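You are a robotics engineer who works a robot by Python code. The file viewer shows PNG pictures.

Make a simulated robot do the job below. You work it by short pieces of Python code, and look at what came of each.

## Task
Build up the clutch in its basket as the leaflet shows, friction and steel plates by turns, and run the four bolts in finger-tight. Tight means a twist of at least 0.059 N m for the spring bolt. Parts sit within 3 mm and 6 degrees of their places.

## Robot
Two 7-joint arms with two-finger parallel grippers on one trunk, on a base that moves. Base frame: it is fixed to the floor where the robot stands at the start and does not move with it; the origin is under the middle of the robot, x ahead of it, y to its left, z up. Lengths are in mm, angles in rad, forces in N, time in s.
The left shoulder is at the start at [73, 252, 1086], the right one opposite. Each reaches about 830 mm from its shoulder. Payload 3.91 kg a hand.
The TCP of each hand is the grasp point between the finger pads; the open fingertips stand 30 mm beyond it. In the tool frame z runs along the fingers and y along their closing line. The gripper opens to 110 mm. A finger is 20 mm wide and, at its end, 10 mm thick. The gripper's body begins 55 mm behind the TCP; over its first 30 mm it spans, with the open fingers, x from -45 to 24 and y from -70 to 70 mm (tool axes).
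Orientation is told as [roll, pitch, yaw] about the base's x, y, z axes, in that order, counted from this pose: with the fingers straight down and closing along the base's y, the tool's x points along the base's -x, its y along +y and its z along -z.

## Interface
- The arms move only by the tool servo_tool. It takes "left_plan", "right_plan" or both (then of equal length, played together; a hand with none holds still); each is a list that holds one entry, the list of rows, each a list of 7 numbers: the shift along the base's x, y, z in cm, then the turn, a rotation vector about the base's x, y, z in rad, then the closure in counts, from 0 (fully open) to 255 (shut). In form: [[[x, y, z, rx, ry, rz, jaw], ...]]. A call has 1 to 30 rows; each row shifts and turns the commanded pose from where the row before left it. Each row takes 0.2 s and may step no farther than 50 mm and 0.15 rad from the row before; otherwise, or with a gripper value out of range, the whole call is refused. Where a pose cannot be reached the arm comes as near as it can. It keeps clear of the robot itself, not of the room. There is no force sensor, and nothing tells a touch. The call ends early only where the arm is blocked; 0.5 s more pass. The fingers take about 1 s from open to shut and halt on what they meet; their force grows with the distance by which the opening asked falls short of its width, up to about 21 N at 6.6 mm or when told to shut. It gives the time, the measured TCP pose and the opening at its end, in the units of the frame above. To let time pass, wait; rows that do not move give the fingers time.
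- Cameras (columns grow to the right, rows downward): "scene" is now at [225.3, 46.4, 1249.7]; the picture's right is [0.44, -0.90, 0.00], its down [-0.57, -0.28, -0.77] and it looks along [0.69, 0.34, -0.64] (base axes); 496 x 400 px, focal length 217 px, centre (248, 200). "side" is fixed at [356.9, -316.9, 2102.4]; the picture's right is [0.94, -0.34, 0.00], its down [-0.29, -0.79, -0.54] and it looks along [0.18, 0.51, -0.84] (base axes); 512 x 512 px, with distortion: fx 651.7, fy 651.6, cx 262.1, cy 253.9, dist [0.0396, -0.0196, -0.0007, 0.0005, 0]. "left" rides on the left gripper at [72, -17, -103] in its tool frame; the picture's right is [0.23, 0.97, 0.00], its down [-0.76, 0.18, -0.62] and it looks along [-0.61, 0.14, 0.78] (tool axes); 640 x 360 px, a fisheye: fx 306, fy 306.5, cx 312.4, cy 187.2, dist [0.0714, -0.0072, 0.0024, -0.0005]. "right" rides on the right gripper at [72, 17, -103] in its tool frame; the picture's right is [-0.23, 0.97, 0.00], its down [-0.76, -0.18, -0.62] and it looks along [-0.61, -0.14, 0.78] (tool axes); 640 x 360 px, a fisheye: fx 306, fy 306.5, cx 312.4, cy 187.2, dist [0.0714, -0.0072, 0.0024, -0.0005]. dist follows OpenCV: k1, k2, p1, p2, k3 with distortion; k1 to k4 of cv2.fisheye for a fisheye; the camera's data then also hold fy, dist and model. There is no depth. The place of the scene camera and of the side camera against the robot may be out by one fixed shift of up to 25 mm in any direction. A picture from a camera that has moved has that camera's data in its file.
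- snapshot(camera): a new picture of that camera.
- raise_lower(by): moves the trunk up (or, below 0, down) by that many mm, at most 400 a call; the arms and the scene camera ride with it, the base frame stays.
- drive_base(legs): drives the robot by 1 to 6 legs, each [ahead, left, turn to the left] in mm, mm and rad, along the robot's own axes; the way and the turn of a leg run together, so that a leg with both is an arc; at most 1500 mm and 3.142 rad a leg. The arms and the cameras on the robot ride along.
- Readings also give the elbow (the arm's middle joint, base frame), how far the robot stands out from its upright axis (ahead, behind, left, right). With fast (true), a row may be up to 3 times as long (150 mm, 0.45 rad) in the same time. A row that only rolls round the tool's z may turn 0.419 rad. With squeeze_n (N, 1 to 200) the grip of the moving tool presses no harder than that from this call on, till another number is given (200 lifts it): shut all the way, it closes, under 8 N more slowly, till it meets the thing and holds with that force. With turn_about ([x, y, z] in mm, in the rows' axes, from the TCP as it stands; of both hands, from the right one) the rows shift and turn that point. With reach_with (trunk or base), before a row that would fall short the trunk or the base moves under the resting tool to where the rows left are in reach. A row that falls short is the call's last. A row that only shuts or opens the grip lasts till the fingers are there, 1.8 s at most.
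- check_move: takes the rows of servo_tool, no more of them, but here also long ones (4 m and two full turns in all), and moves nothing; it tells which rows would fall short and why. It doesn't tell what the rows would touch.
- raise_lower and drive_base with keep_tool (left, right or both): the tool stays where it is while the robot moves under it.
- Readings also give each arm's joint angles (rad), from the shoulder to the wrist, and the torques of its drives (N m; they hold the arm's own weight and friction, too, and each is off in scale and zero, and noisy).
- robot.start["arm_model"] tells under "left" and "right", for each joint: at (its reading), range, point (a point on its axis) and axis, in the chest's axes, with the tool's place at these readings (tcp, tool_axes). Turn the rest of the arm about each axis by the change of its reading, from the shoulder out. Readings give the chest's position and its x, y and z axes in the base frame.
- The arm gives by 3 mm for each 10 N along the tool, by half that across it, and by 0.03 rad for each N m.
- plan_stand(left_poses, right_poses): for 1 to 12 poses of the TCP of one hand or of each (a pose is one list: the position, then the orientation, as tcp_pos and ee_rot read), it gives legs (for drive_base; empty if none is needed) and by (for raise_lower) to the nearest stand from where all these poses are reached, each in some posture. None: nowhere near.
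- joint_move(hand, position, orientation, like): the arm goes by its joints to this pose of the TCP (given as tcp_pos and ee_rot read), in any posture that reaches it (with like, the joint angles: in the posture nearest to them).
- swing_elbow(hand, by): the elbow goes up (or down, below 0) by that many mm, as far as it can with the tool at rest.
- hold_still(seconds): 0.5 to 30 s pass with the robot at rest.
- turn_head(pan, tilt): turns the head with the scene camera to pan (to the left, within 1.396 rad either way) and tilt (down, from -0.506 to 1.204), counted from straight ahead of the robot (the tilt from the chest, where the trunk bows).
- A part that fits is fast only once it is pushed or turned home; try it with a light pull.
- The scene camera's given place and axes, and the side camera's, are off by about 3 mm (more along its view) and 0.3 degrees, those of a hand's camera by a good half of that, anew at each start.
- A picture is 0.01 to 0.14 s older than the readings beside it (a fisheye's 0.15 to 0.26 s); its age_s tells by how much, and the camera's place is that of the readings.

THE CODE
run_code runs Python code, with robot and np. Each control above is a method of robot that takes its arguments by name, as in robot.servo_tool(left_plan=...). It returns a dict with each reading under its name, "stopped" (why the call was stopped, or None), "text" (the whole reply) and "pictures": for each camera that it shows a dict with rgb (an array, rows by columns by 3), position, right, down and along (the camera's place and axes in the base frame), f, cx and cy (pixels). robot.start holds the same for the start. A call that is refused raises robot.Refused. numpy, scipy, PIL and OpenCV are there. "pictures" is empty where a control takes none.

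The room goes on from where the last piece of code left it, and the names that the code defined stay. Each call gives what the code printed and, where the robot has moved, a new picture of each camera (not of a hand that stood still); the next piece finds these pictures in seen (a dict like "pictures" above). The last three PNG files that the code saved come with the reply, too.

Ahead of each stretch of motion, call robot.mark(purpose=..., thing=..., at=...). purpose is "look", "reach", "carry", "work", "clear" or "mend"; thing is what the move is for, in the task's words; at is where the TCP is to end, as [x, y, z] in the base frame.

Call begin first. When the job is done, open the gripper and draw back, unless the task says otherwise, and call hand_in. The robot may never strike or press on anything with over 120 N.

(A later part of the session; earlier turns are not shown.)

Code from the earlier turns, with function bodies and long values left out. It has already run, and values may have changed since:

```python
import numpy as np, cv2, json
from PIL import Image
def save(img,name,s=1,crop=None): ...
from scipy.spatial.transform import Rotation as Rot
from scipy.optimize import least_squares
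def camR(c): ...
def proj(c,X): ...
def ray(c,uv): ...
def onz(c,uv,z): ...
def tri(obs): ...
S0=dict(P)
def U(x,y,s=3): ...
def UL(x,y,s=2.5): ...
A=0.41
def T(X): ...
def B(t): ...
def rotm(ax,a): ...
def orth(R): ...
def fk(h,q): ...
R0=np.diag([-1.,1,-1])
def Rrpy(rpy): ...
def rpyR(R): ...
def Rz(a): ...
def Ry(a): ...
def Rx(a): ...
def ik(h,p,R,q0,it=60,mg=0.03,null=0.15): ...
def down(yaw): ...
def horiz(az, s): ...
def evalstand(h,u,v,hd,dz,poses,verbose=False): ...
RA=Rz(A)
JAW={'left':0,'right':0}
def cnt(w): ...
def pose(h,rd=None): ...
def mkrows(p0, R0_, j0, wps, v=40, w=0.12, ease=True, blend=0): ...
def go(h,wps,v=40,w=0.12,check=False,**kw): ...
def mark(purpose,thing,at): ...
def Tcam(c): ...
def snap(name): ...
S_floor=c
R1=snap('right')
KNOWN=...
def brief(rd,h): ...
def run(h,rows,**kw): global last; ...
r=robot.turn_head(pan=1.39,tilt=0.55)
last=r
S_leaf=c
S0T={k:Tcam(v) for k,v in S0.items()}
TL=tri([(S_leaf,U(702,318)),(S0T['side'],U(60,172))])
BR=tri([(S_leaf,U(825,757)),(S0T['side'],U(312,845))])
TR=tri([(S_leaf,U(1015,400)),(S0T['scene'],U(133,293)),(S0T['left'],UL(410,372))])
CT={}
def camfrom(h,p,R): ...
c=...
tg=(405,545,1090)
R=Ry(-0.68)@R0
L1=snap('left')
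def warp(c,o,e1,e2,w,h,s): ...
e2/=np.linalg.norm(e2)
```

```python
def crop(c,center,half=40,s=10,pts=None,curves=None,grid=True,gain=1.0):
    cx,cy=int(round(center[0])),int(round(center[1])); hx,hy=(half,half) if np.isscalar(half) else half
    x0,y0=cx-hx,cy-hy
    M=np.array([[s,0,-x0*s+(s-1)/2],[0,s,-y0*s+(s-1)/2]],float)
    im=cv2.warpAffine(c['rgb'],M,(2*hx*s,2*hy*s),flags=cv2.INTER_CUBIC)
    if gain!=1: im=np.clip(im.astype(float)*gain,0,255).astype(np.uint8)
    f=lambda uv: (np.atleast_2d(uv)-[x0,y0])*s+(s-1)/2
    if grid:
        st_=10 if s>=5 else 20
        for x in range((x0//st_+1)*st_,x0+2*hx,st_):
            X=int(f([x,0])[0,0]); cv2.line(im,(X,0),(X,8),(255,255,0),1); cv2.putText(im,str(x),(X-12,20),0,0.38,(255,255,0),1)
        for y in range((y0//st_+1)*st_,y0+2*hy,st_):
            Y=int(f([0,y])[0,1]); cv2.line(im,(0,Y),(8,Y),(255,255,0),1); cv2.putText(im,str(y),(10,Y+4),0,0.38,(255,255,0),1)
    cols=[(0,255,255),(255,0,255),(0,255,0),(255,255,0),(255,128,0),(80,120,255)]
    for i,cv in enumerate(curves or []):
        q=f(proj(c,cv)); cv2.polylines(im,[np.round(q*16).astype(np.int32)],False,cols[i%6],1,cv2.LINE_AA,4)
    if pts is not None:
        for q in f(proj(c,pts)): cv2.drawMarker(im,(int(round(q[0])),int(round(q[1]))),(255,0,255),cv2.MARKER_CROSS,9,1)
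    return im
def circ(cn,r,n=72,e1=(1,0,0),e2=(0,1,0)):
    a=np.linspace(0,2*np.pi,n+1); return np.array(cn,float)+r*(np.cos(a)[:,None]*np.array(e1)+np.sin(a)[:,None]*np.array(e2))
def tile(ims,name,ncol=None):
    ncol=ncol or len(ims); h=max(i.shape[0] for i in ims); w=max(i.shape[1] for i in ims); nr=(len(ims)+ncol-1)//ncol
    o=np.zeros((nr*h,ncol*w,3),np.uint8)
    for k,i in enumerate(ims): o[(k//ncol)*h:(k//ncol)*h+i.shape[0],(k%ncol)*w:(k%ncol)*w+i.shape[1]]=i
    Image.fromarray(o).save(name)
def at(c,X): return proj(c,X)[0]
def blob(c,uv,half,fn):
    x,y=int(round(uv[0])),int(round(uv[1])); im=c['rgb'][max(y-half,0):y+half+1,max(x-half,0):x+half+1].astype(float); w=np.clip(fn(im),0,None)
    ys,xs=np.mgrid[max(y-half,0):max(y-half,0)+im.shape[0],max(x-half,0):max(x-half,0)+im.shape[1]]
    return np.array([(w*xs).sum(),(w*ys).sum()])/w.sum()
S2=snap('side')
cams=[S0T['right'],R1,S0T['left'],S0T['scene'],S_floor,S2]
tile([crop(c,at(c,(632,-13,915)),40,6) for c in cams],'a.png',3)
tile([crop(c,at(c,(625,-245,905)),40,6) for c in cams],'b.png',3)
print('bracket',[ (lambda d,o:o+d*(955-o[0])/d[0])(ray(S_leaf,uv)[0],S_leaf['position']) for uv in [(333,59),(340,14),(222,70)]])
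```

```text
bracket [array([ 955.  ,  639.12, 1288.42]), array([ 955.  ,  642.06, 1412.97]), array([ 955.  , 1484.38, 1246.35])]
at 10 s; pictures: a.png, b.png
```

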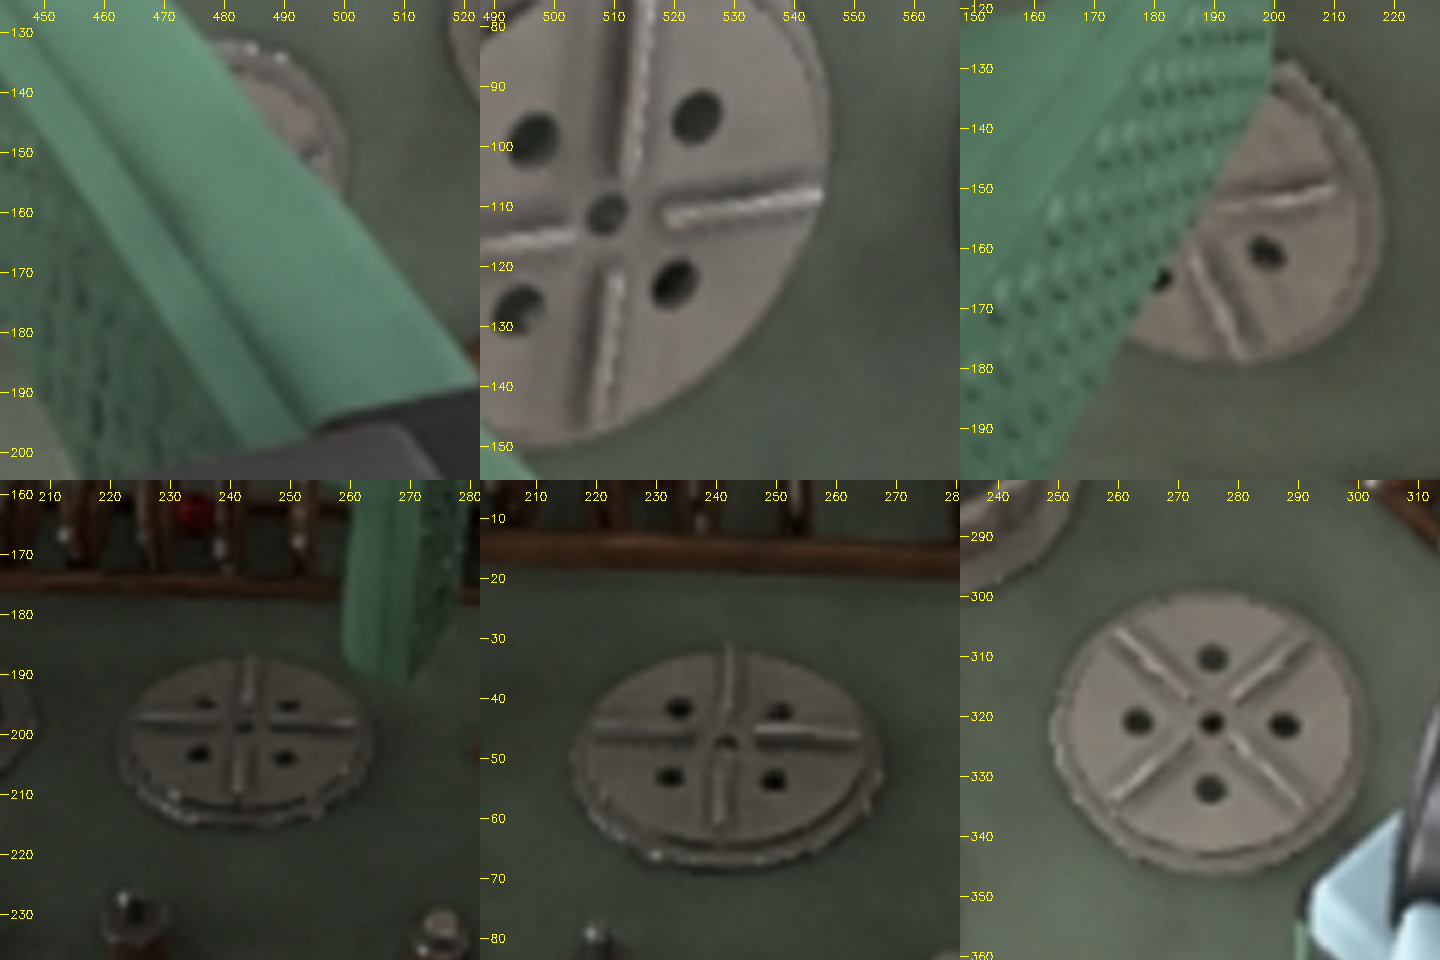

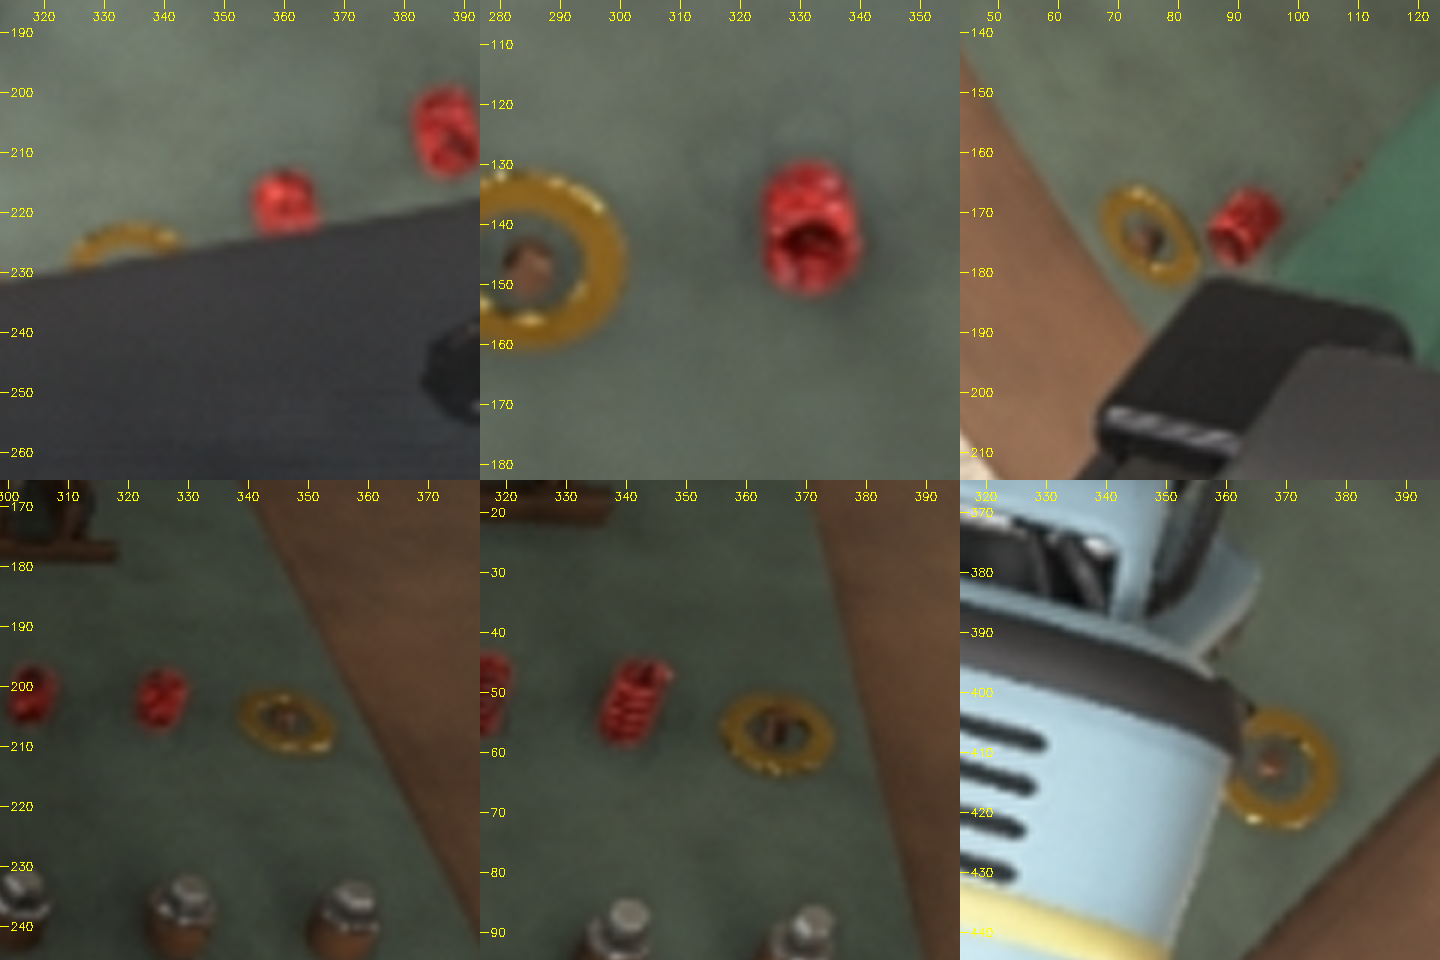

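```python
red=lambda im: np.clip(im[...,0]/(im[...,1]+im[...,2]+10)-0.75,0,0.3)
yel=lambda im: np.clip((im[...,0]-im[...,2])/(im[...,0]+10)-0.45,0,0.15)*(im[...,1]>0.55*im[...,0])
def dark(im):
    g=im.mean(2); return np.clip(np.median(g)*0.75-g,0,None)
CAM={'r0':('right',S0T['right']),'r1':('right',R1),'l0':('left',S0T['left']),'s0':('scene',S0T['scene']),'s1':('scene',S_floor),'s2':('scene',S_leaf),'d0':('side',S0T['side'])}
OBS=[]
def ob(n,k,uv,fn=None,half=8,sig=0.4):
    c=CAM[k][1]
    if fn is not None:
        for i in range(2): uv=blob(c,uv,half,fn)
    OBS.append((n,k,np.array(uv,float),sig))
for k,uv,hf in [('r0',(387,207),12),('r1',(380,131),16),('s0',(304,201),8),('s1',(316,51),10),('d0',(328,373),9)]: ob('sprA',k,uv,red,hf,0.6)
for k,uv,hf in [('r1',(332,140),16),('l0',(91,172),8),('s0',(325,202),8),('s1',(341,52),10),('d0',(348,391),9)]: ob('sprB',k,uv,red,hf,0.6)
for k,uv,hf in [('r0',(318,152),12),('l0',(56,94),10),('s0',(332,254),8),('s1',(338,110),10),('d0',(282,438),9)]: ob('sprC',k,uv,red,hf,0.6)
for k,uv,hf in [('r1',(284,146),20),('l0',(75,174),10),('s0',(346,206),10),('s1',(365,57),12),('d0',(368,413),13)]: ob('wash',k,uv,yel,hf,0.5)
for n,L in {'hFL':[('r1',(523.8,95)),('l0',None),('s0',(233.7,203.2)),('s1',(232.3,53.2)),('d0',(263.3,320.8))],
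 'hBL':[('r1',(520,122.7)),('l0',(198.8,160.8)),('s0',(235,195)),('s1',(234,41.7)),('d0',(275.7,310.5))],
 'hFR':[('r1',(496.5,99)),('s0',(248.2,204)),('s1',(249.5,53.8)),('d0',(275.3,332.3))],
 'hBR':[('r1',(494,126.8)),('s0',(248.8,195.3)),('s1',(250.7,42.2)),('d0',(287.7,321.4))],
 'hC':[('r1',(508.7,111.3)),('s0',(241.5,198.8)),('s1',(241.8,47.6)),('d0',(275.7,321))]}.items():
    for k,uv in L:
        if uv: ob(n,k,uv)
def corr(c,x,shift=0,body=True):
    c=dict(c); R=camR(c)
    c['position']=c['position']+R.T@x[:3]+shift
    R2=Rot.from_rotvec(x[3:]).as_matrix()@R
    c['right'],c['down'],c['along']=R2; return c
def bundle(verbose=True,possig=0.5):
    names=sorted({o[0] for o in OBS}); keys=sorted({o[1] for o in OBS}); kinds=['right','left','scene','side']
    X0=[]
    for n in names:
        oo=[(CAM[k][1],uv) for m,k,uv,s in OBS if m==n]; X0.append(tri(oo)[0])
    nP=len(names)*3
    def unpack(x):
        Pt=dict(zip(names,x[:nP].reshape(-1,3))); M=dict(zip(kinds,x[nP:nP+24].reshape(4,6)*[1,1,1,1e-3,1e-3,1e-3])); sh=x[nP+24:nP+30].reshape(2,3); D=dict(zip(keys,x[nP+30:].reshape(-1,6)*[1,1,1,1e-3,1e-3,1e-3]))
        return Pt,M,sh,D
    def res(x):
        Pt,M,sh,D=unpack(x); cs={}
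        for k in keys:
            kind,c=CAM[k]; cs[k]=corr(c,M[kind]+D[k],{'scene':sh[0],'side':sh[1]}.get(kind,0))
        r=[(proj(cs[k],Pt[n])[0]-uv)/s for n,k,uv,s in OBS]
        pr=[M[k]/([1.5,1.5,1.5,.002,.002,.002] if k in('left','right') else [2.5,2.5,3.5,.004,.004,.004]) for k in kinds]
        return np.concatenate(r+pr+[sh[0]/12,(sh[0]-sh[1])/SHS]+[D[k]/[possig,possig,possig,.001,.001,.001] for k in keys])
    s=least_squares(res,np.r_[np.ravel(X0),np.zeros(30+6*len(keys))],loss='soft_l1',f_scale=2)
    Pt,M,sh,D=unpack(s.x); cov=np.linalg.inv(s.jac.T@s.jac); sd=np.sqrt(np.diag(cov))
    if verbose:
        for i,n in enumerate(names): print(n,Pt[n],sd[3*i:3*i+3],[(k,np.round(s.fun[2*j:2*j+2]*sg,1).tolist()) for j,(m,k,uv,sg) in enumerate(OBS) if m==n and np.abs(s.fun[2*j:2*j+2]).max()>2])
        for i,k in enumerate(kinds): print(k,M[k][:3],M[k][3:]*1000,sd[nP+6*i:nP+6*i+6])
        print('shift',sh,'cost',s.cost)
    return Pt,M,sh,D
SHS=1.0
Pt,M,sh,D=bundle()
SHS=12
Pt,M,sh,D=bundle()
```

```text
hBL [649.55  -8.42 896.47] [1.53 1.36 2.08] []
hBR [649.25 -43.64 896.75] [1.7  1.5  2.25] []
hC [632.21 -26.13 896.66] [1.64 1.51 2.24] []
hFL [614.54  -8.08 896.43] [1.59 1.53 2.23] []
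hFR [614.56 -43.48 896.38] [1.57 1.48 2.21] []
sprA [ 627.06 -178.09  900.15] [1.7  1.56 2.34] []
sprB [ 626.91 -229.86  900.33] [1.63 1.66 2.23] []
sprC [ 472.95 -208.08  899.73] [1.44 1.73 2.27] []
wash [ 627.17 -283.    890.96] [1.61 1.79 2.22] []
right [ 0.24 -0.65 -0.32] [-0.5  -0.41 -0.63] [1.35 1.24 1.37 1.88 1.89 1.74]
left [-0.15  0.27 -0.1 ] [-0.11 -0.07  1.28] [1.34 1.25 1.37 1.85 1.8  1.88]
scene [ 0.11  3.35 -2.75] [-1.44 -3.38  3.37] [2.31 2.52 2.07 3.65 3.49 2.45]
side [0.34 0.23 0.05] [ 0.66 -0.68  0.49] [2.34 2.33 3.14 2.58 2.52 2.99]
shift [[ -6.4  -12.99  -6.27]
 [ -6.38 -13.05  -6.29]] cost 9.93707343321477
hBL [649.58  -8.41 896.43] [1.6  1.36 2.23] []
hBR [649.28 -43.63 896.7 ] [1.78 1.5  2.43] []
hC [632.25 -26.12 896.61] [1.7  1.52 2.42] []
hFL [614.57  -8.06 896.37] [1.63 1.54 2.41] []
hFR [614.59 -43.47 896.32] [1.62 1.48 2.39] []
sprA [ 627.07 -178.12  900.12] [1.78 1.62 2.55] []
sprB [ 626.93 -229.89  900.3 ] [1.74 1.78 2.5 ] []
sprC [ 472.98 -208.13  899.64] [1.45 1.85 2.57] []
wash [ 627.17 -283.03  890.95] [1.75 2.01 2.56] []
right [ 0.22 -0.65 -0.32] [-0.5  -0.4  -0.63] [1.41 1.24 1.37 1.88 1.89 1.74]
left [-0.13  0.26 -0.1 ] [-0.11 -0.07  1.28] [1.37 1.25 1.37 1.85 1.81 1.88]
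scene [ 0.38  3.36 -2.63] [-1.36 -3.64  3.32] [2.44 2.64 2.1  3.71 3.6  2.47]
side [0.08 0.06 0.01] [0.05 0.15 0.33] [2.46 2.46 3.4  3.63 3.57 3.09]
shift [[ -6.54 -12.56  -6.09]
 [ -5.87 -14.67  -6.97]] cost 9.85906480354209
at 10 s; pictures: none, as the robot has not moved
```

```python
SHS=1.0
Pt,M,sh,D=bundle(False)
def fix(c,kind): return corr(c,M[kind],{'scene':sh[0],'side':sh[1]}.get(kind,0))
R=Rz(-1.25)@R0
for tg in [(320,470,1050),(300,520,1030)]:
    c=camfrom('left',np.array(tg,float),R)
    print(proj(c,T(np.array([[300,300,200],[300,0,200],[0,300,200],[300,-300,200]]))).round())
    go('left',[(tg,R)],check=True)
```

```text
[[282.  97.]
 [218. 143.]
 [222.  24.]
 [170. 180.]]
13 every row is in reach
[[280. 114.]
 [217. 158.]
 [219.  43.]
 [170. 193.]]
13 every row is in reach
at 10 s; pictures: scene, side
```

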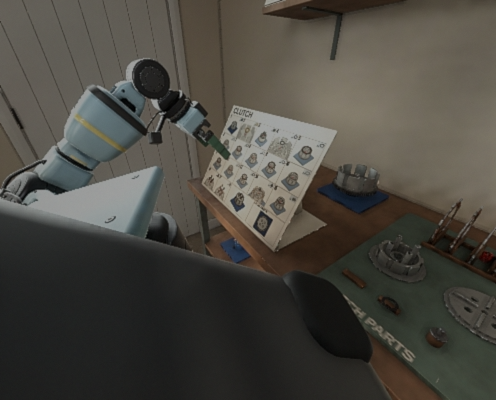

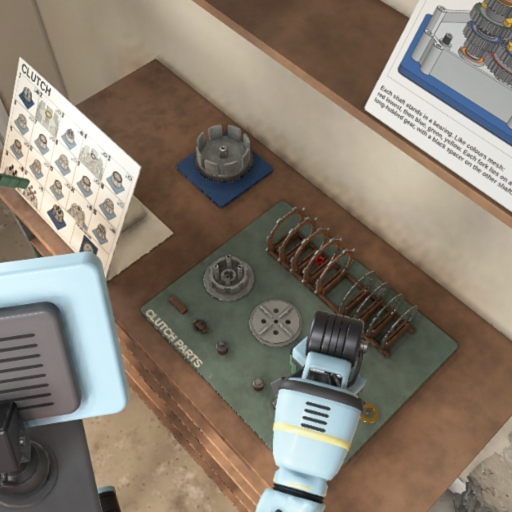

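```python
tg=(315,470,1045)
mark('clear','leaflet',tg)
go('left',[(tg,Rz(-1.25)@R0)])
L2=snap('left'); save(L2['rgb'],'a.png',2.5)
```

```text
left t 12.8 T [ 316.7  473.  1044.7] rpy [0.004, 0.002, -1.248] open 110.1 q [ 2.02  2.48 -1.04  2.21  1.92 -1.91 -1.03] elb [  31.  504. 1123.] stop None {}
at 13 s; pictures: scene, left, side, a.png
```

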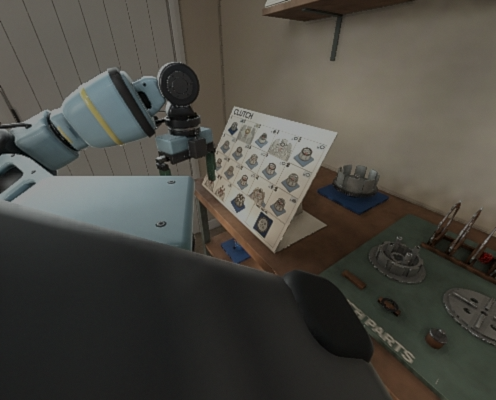

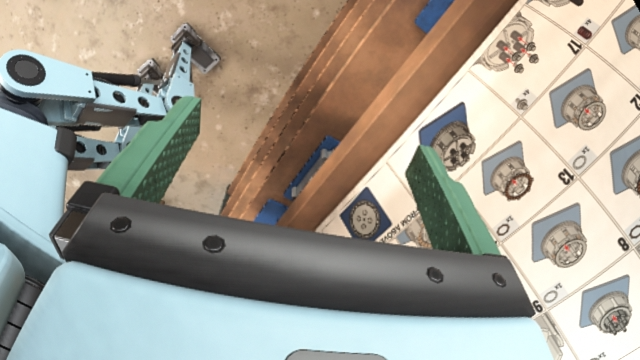

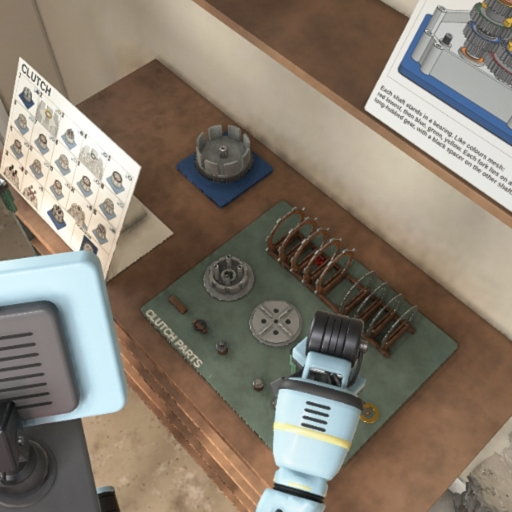

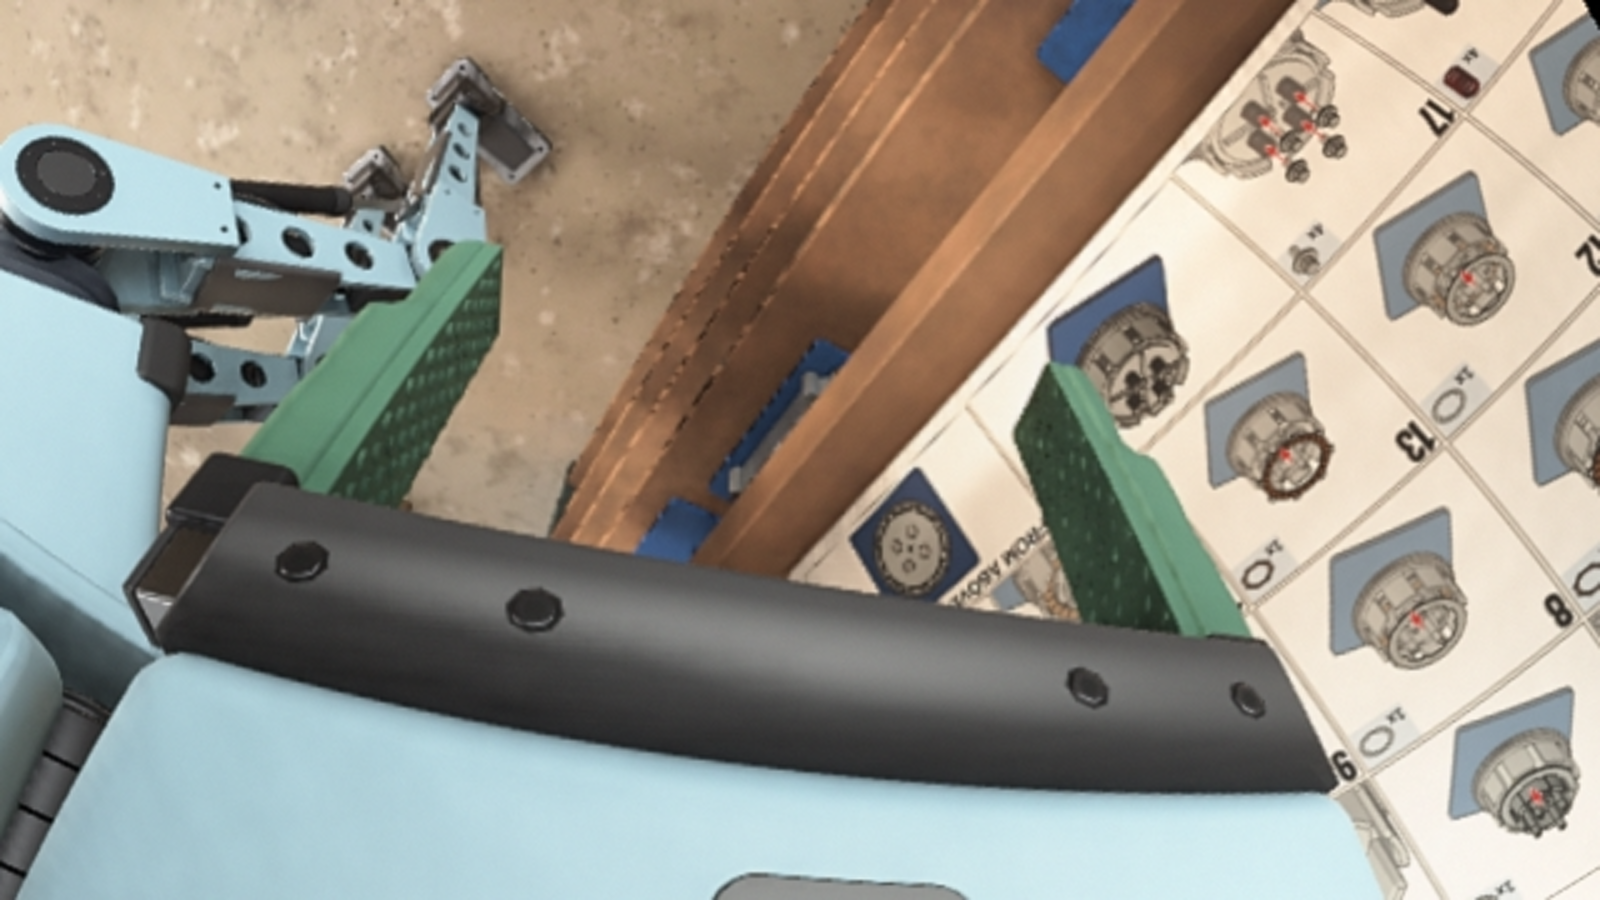

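```python
c=fix(L2,'left')
for n,uv,zs in [('toe1',(515,185),[0,20]),('toe2',(553,148),[0,20]),('heel',(465,58),[0,20]),('rheel',(380,148),[0,20]),('knee',(487,215),[350,400,450,500]),('hip',(65,175),[700,800,850]),('chestcorner',(185,330),[900,950,1000]),('lowshelf',(720,230),[120]),('tabtop',(950,290),[889])]:
    print(n,[(B(onz(c,U(*uv,2.5),z)[0]).round(),T(B(onz(c,U(*uv,2.5),z)[0])).round()[0]) for z in zs])
def tilt(pitch,yaw=0): return Rz(yaw)@Ry(-pitch)@R0
poses=[('bask',(832,359,950),[down(0.4)]),('bask hi',(832,359,1090),[down(0.4)]),('hub',(627,113,950),[down(0)]),('ring',(509,72,925),[down(0)]),('ringhi',(509,72,1000),[down(0)]),('lifter',(509,2,950),[down(0)]),('bolt1',(509,-100,950),[down(0)]),('bolt4',(509,-263,950),[down(0)]),
('wash',(627,-283,920),[down(0)]),('rackL',(750,90,990),[tilt(0.7)]),('rackR',(750,-215,990),[tilt(0.7)]),('rackR hi',(750,-215,1060),[tilt(0.7)]),('hor',(790,317,990),[horiz(0.8,1)]),('hor-',(790,317,990),[horiz(0.8,-1)])]
for dz in (60,150):
  for su,sv in [(275,150),(300,170),(300,120)]:
    for hd in (0.2,0.4,0.6):
        b=np.array([su,sv,0])-Rz(hd)@[70,-252,0]
        print(dz,su,sv,hd,b[:2].round(),evalstand('right',b[0],b[1],hd,dz,poses))
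```

```text
toe1 [(array([92., 65.,  0.]), np.float64(110.0)), (array([91., 75., 20.]), np.float64(113.0))]
toe2 [(array([ 87., 154.,   0.]), np.float64(141.0)), (array([ 86., 162.,  20.]), np.float64(143.0))]
heel [(array([-104.,  142.,    0.]), np.float64(-39.0)), (array([-101.,  150.,   20.]), np.float64(-33.0))]
rheel [(array([-99., -67.,   0.]), np.float64(-117.0)), (array([-96., -56.,  20.]), np.float64(-111.0))]
knee [(array([ 81., 179., 350.]), np.float64(146.0)), (array([ 79., 205., 400.]), np.float64(154.0)), (array([ 77., 232., 450.]), np.float64(163.0)), (array([ 74., 258., 500.]), np.float64(171.0))]
hip [(array([-187.,  128.,  700.]), np.float64(-121.0)), (array([-136.,  234.,  800.]), np.float64(-31.0)), (array([-110.,  287.,  850.]), np.float64(13.0))]
chestcorner [(array([ -2., 326., 900.]), np.float64(128.0)), (array([  7., 381., 950.]), np.float64(158.0)), (array([  16.,  437., 1000.]), np.float64(189.0))]
lowshelf [(array([315., 311., 120.]), np.float64(413.0))]
tabtop [(array([178., 585., 889.]), np.float64(396.0))]
60 275 150 0.2 [156. 383.] [ 0.34  0.18  0.3  -0.38 -0.32  0.07  0.3   0.45  0.68  0.36  0.78  0.78  0.58  0.03]
60 275 150 0.4 [112. 355.] [ 0.32  0.15  0.35 -0.4  -0.33  0.07  0.23  0.3   0.67  0.36  0.61  0.58  0.58  0.03]
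60 275 150 0.6 [ 75. 318.] [ 0.32  0.13  0.35 -0.41 -0.34  0.07  0.08  0.14  0.51  0.36  0.43  0.4   0.58  0.58]
60 300 170 0.2 [181. 403.] [ 0.33  0.19  0.27 -0.78 -0.68  0.04  0.3   0.42  0.74  0.29  0.72  0.71  0.49  0.03]
60 300 170 0.4 [137. 375.] [ 0.32  0.16  0.27 -0.81 -0.69  0.04  0.16  0.26  0.63  0.29  0.55  0.53  0.49  0.03]
60 300 170 0.6 [100. 338.] [ 0.31  0.13  0.27 -0.83 -0.69  0.04 -0.14  0.1   0.47  0.29  0.37  0.35  0.49  0.49]
60 300 120 0.2 [181. 353.] [ 0.34  0.19  0.25 -1.11 -0.98 -0.6   0.16  0.36  0.72  0.26  0.68  0.68  0.5   0.03]
60 300 120 0.4 [137. 325.] [ 0.33  0.17  0.25 -1.19 -1.05 -0.61  0.16  0.21  0.56  0.26  0.51  0.49  0.5   0.03]
60 300 120 0.6 [100. 288.] [ 0.32  0.14  0.25 -1.24 -1.07 -0.62  0.03  0.05  0.41  0.26  0.35  0.31  0.5   0.5 ]
150 275 150 0.2 [156. 383.] [ 0.45  0.28  0.39  0.06 -0.33  0.13  0.35  0.57  0.79  0.41  0.86  0.79  0.76  0.16]
150 275 150 0.4 [112. 355.] [ 0.44  0.26  0.39  0.06 -0.35  0.13  0.35  0.45  0.71  0.41  0.71  0.62  0.76  0.15]
150 275 150 0.6 [ 75. 318.] [ 0.45  0.25  0.4   0.06 -0.36  0.13  0.29  0.3   0.6   0.41  0.54  0.45  0.76  0.76]
150 300 170 0.2 [181. 403.] [ 0.43  0.28  0.32 -0.11 -0.73  0.1   0.35  0.54  0.78  0.34  0.81  0.73  0.66  0.17]
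150 300 170 0.4 [137. 375.] [ 0.43  0.26  0.32 -0.12 -0.76  0.1   0.34  0.41  0.66  0.34  0.65  0.57  0.66  0.15]
150 300 170 0.6 [100. 338.] [ 0.44  0.25  0.32 -0.12 -0.77  0.1   0.25  0.26  0.61  0.34  0.47  0.39  0.66  0.66]
150 300 120 0.2 [181. 353.] [ 0.44  0.29  0.3  -0.44 -1.06 -0.17  0.22  0.49  0.84  0.31  0.77  0.69  0.68  0.17]
150 300 120 0.4 [137. 325.] [ 0.44  0.27  0.3  -0.47 -1.14 -0.17  0.22  0.37  0.7   0.31  0.62  0.53  0.68  0.15]
150 300 120 0.6 [100. 288.] [ 0.44  0.25  0.3  -0.49 -1.18 -0.17  0.22  0.24  0.57  0.31  0.48  0.37  0.68  0.68]
at 13 s; pictures: none, as the robot has not moved
```

```python
mark('reach','brass washer',(538,-230,1080))
def base(rd=None):
    rd=rd or last; x,y,hd=rd['robot x, y, heading']; t=T(np.array([x,y,0.])); return t[0],t[1],hd-A
def show(rd):
    global last
    last=rd; print('base',np.round(base(rd),3),'chest',T(np.array(rd['chest position'])),rd['chest axes'][0],rd['stands out'],rd['trunk travel left (down, up)']); brief(rd,'right')
show(robot.raise_lower(by=140,keep_tool='right'))
show(robot.drive_base(legs=[[0,0,0.76],[242,299,0]],keep_tool='right'))
show(robot.turn_head(pan=-0.6,tilt=0.75))
```

```text
base [ 3.23 -0.86 -0.41] chest [   3.57   -0.57 1240.4 ] [0.9738, 0.0, -0.2275] [637.0, 280.0, 623.0, 311.0] [-490.0, 24.0]
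right t 15.6 T [ 537.7 -229.5 1076.6] rpy [0.0, 0.0, -0.001] open 109.7 q [ 1.91 -0.07 -1.72  0.75  1.76 -1.55  0.41] elb [ 243. -321. 1270.] stop None {}
base [122.2  363.95   0.36] chest [ 120.66  365.93 1242.5 ] [0.701, 0.6773, -0.2234] [280.0, 280.0, 624.0, 771.0] [-491.0, 24.0]
right t 30.4 T [ 535.5 -228.3 1079. ] rpy [0.004, -0.001, 0.01] open 109.7 q [ 2.13  2.01 -1.64  1.65  1.45 -1.82 -0.02] elb [ 236. -197. 1198.] stop None {}
base [122.2  363.95   0.36] chest [ 120.54  365.66 1242.5 ] [0.701, 0.6774, -0.2232] [309.0, 280.0, 623.0, 771.0] [-491.0, 24.0]
right t 32.7 T [ 535.4 -228.5 1079. ] rpy [0.004, -0.001, 0.01] open 109.7 q [ 2.13  2.01 -1.64  1.65  1.45 -1.82 -0.02] elb [ 236. -197. 1198.] stop None {}
at 33 s; pictures: scene, left, side
```

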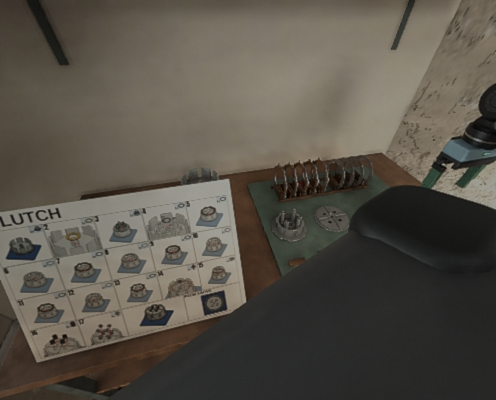

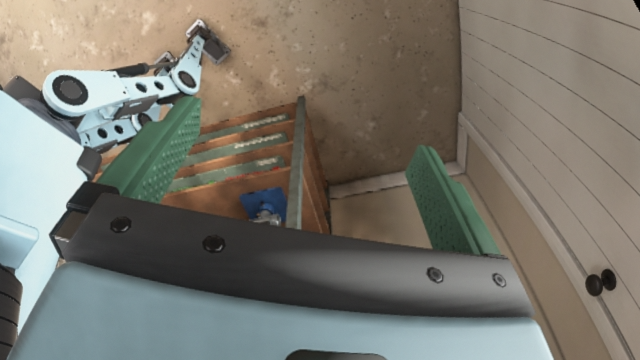

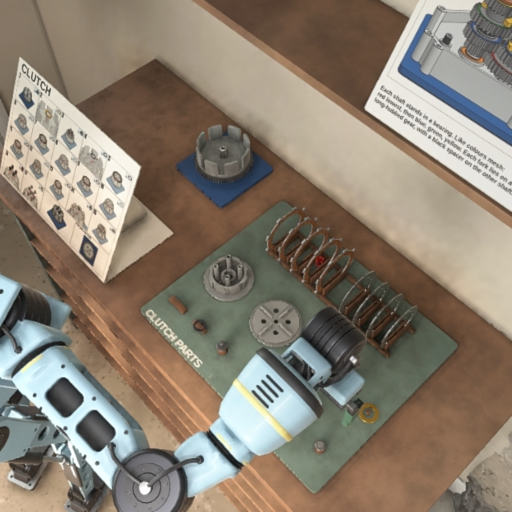

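```python
hd=base()[2]; d=Rz(-hd)@[56,13,0]
mark('reach','brass washer',(627,-283,965))
show(robot.drive_base(legs=[[float(d[0]),float(d[1]),0]]))
def chest(rd=None):
    rd=rd or last; return T(np.array(rd['chest position'])),RA.T@orth(np.array(rd['chest axes']).T)
cp,cr=chest(); print('shoulder',cp+cr@[20,-252,0])
go('right',[((625,-283,965),down(0),cnt(62))])
R2=snap('right'); save(R2['rgb'],'a.png',2.5)
p,R=pose('right'); print(R.T@(R2['position']-p))
```

```text
base [140.68 374.35   0.36] chest [ 143.55  369.17 1242.2 ] [0.701, 0.6773, -0.2232] [309.0, 280.0, 623.0, 771.0] [-491.0, 24.0]
right t 35.7 T [ 556.9 -224.8 1078.8] rpy [0.004, -0.001, 0.01] open 109.7 q [ 2.13  2.01 -1.64  1.65  1.45 -1.82 -0.02] elb [ 257. -191. 1196.] stop stopped in leg 1: the robot was blocked (the scanner: something stands in the base's way); the commanded pose is now the measured one {'stopped in leg 1': "the robot was blocked (the scanner: something stands in the base's way); the commanded pose is now the measured one"}
shoulder [ 250.17  140.01 1237.74]
right t 37.0 T [ 624.1 -280.8  966.9] rpy [0.001, -0.002, 0.001] open 62.0 q [ 2.03  1.76 -2.    1.15  1.62 -1.37 -0.24] elb [ 339. -182. 1216.] stop None {}
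[  71.68   15.62 -104.13]
at 37 s; pictures: scene, right, left, side, a.png
```

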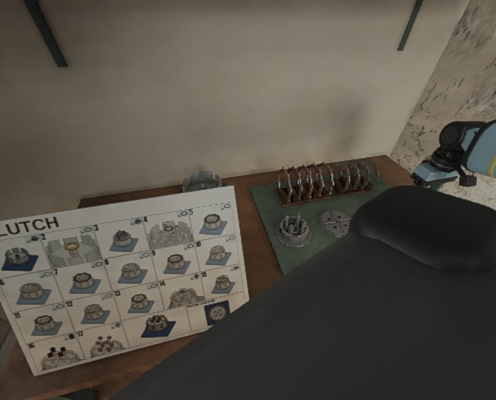

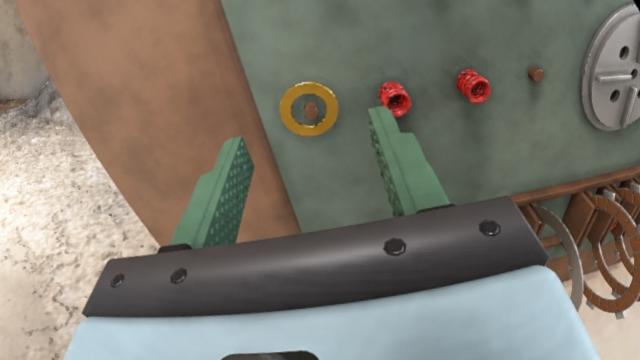

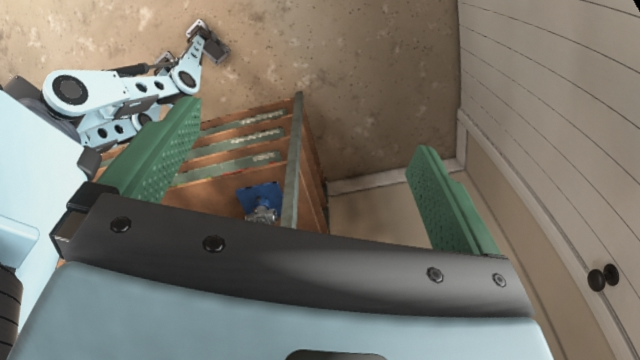

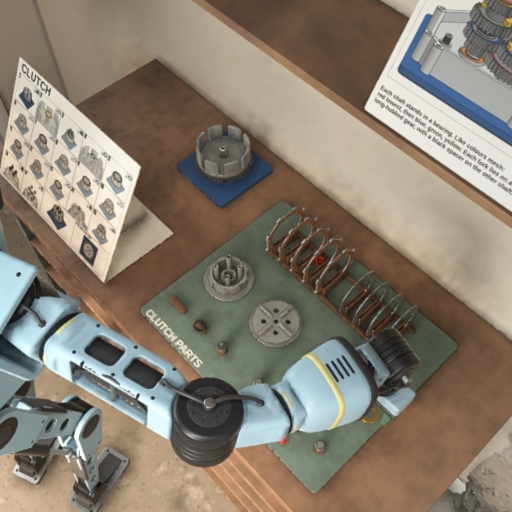

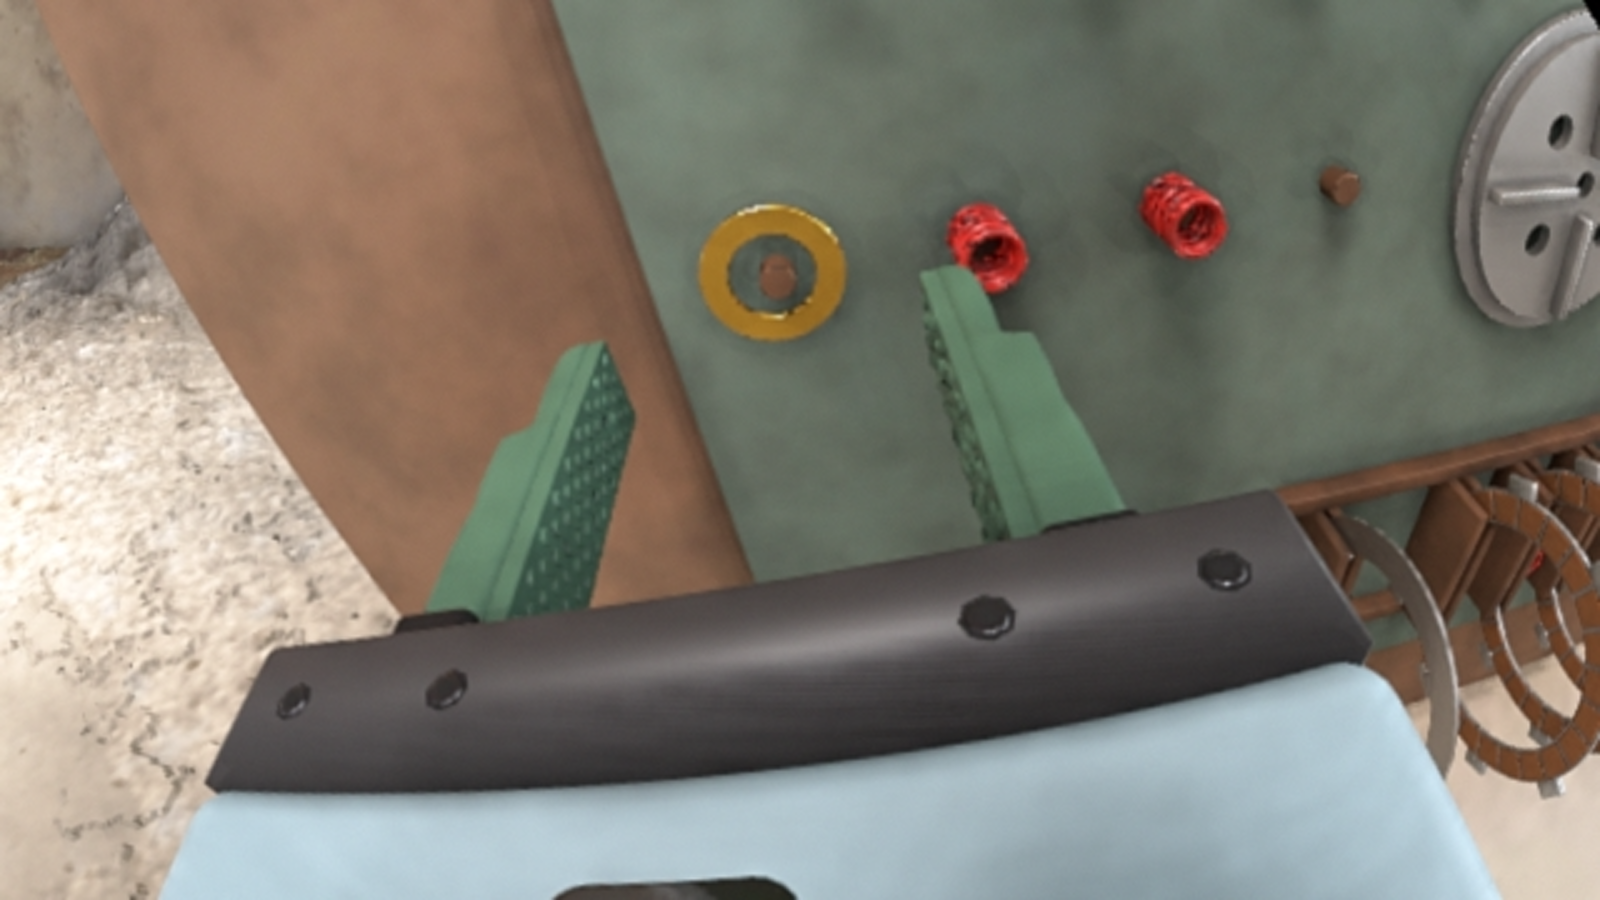

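```python
from scipy.ndimage import map_coordinates, gaussian_filter1d
def edgepts(c,curve,fn=None,sign=0,rng=4,thr=4,closed=False):
    # search along the picture normal of a 3D curve for the strongest edge; normal = to the right of the running direction
    uv=proj(c,curve); t=np.gradient(uv,axis=0); t/=np.linalg.norm(t,axis=1)[:,None]+1e-9; n=np.stack([t[:,1],-t[:,0]],1)
    cen=uv.mean(0)
    if closed and np.mean(np.sum((uv-cen)*n,1))<0: n=-n
    im=c['rgb'].astype(float); ch=[fn(im)] if fn else [im[...,k] for k in range(3)]
    s=np.arange(-rng-1,rng+1.01,0.2); out=[];idx=[]
    for i in range(len(uv)):
        G=[]
        for g in ch:
            v=np.mean([map_coordinates(g,[uv[i,1]+s*n[i,1]+d*t[i,1],uv[i,0]+s*n[i,0]+d*t[i,0]],order=1,mode='nearest') for d in(-1,0,1)],0)
            G.append(gaussian_filter1d(v,3,order=1)/0.2)
        G=np.array(G); g=(G[0]*sign if (fn and sign) else np.sqrt((G**2).mean(0)))
        g=g.copy(); g[:5]=0; g[-5:]=0; k=np.argmax(g)
        if g[k]>thr and 5<k<len(s)-6 and 1<uv[i,0]<im.shape[1]-2 and 1<uv[i,1]<im.shape[0]-2:
            dd=(g[k-1]-g[k+1])/(2*(g[k-1]-2*g[k]+g[k+1])+1e-12); out.append(uv[i]+(s[k]+0.2*dd)*n[i]); idx.append(i)
    return np.array(out).reshape(-1,2),np.array(idx,int)
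def circres(c,uv,cn,r):
    X=onz(c,uv,cn[2]); d=X[:,:2]-cn[:2]; L=np.linalg.norm(d,axis=1)
    Y=np.c_[cn[:2]+d/L[:,None]*r,np.full(len(L),cn[2])]
    q=proj(c,Y); tg=proj(c,Y+np.c_[-d[:,1]/L,d[:,0]/L,0*L]*0.1)-q; tg/=np.linalg.norm(tg,axis=1)[:,None]
    return (uv-q)[:,0]*tg[:,1]-(uv-q)[:,1]*tg[:,0]
def fitcirc(cams,cn,r,free='uvzr',arcs=None,rng=(5,2.5),n=90,**kw):
    x=np.r_[cn,r].astype(float); ix=['uvzr'.index(k) for k in free]
    for g in rng:
        E=[]
        for j,c in enumerate(cams):
            uv,idx=edgepts(c,circ(x[:3],x[3],n),rng=g,closed=True,**kw)
            if arcs is not None and arcs[j] is not None:
                a=idx*360./n; m=np.zeros(len(a),bool)
                for lo,hi in arcs[j]: m|=((a-lo)%360)<=(hi-lo)
                uv=uv[m]
            E.append(uv)
        def f(y):
            z=x.copy(); z[ix]=y; return np.concatenate([circres(c,uv,z[:3],z[3]) for c,uv in zip(cams,E) if len(uv)])
        s=least_squares(f,x[ix],loss='cauchy',f_scale=0.4); x[ix]=s.x
    print('circle',x.round(2),'n',[len(e) for e in E],'mad',np.median(np.abs(s.fun)).round(2)); return x
yf=lambda im: im[...,0]-im[...,2]
R1f,R2f=fix(R1,'right'),fix(R2,'right')
for cs in ([R1f],[R2f]):
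    fitcirc(cs,(627,-283,891),18,free='uvr',fn=yf,sign=-1)
wo=fitcirc([R1f,R2f],(627,-283,891),18,fn=yf,sign=-1)
wi=fitcirc([R2f],wo[:3],11,free='uvr',fn=yf,sign=1)
def toolcam(c,off=None):
    c=dict(c); c['position']=CT['right'][0].copy(); Mx=CT['right'][1]; c['right'],c['down'],c['along']=Mx[:,0],Mx[:,1],Mx[:,2]; return c
def fingers(w,tip=30):
    out=[]
    for s in(1,-1):
        y=s*w/2; out.append(np.array([[10,y,-20],[10,y,tip],[-10,y,tip],[-10,y,-20]],float)); out.append(np.array([[10,y,tip],[10,y+s*10,tip],[10,y+s*10,tip-20]],float))
    return out
tile([crop(R2f,(310,108),45,10,curves=[circ(wo[:3],wo[3]),circ(wi[:3],wi[3])])],'a.png')
tile([crop(toolcam(R2),(235,165),45,9,curves=fingers(62)),crop(toolcam(R2),(385,135),45,9,curves=fingers(62)),crop(toolcam(R1),(195,175),45,9,curves=fingers(109.8)),crop(toolcam(R1),(435,125),45,9,curves=fingers(109.8))],'b.png',2)
```

```text
circle [ 627.67 -282.97  891.     18.9 ] n [91] mad 0.09
circle [ 629.36 -285.03  891.     18.71] n [91] mad 0.09
circle [ 635.31 -286.54  877.27   20.07] n [91, 91] mad 0.17
circle [ 635.18 -286.61  877.27   12.05] n [91] mad 0.14
at 37 s; pictures: a.png, b.png
```

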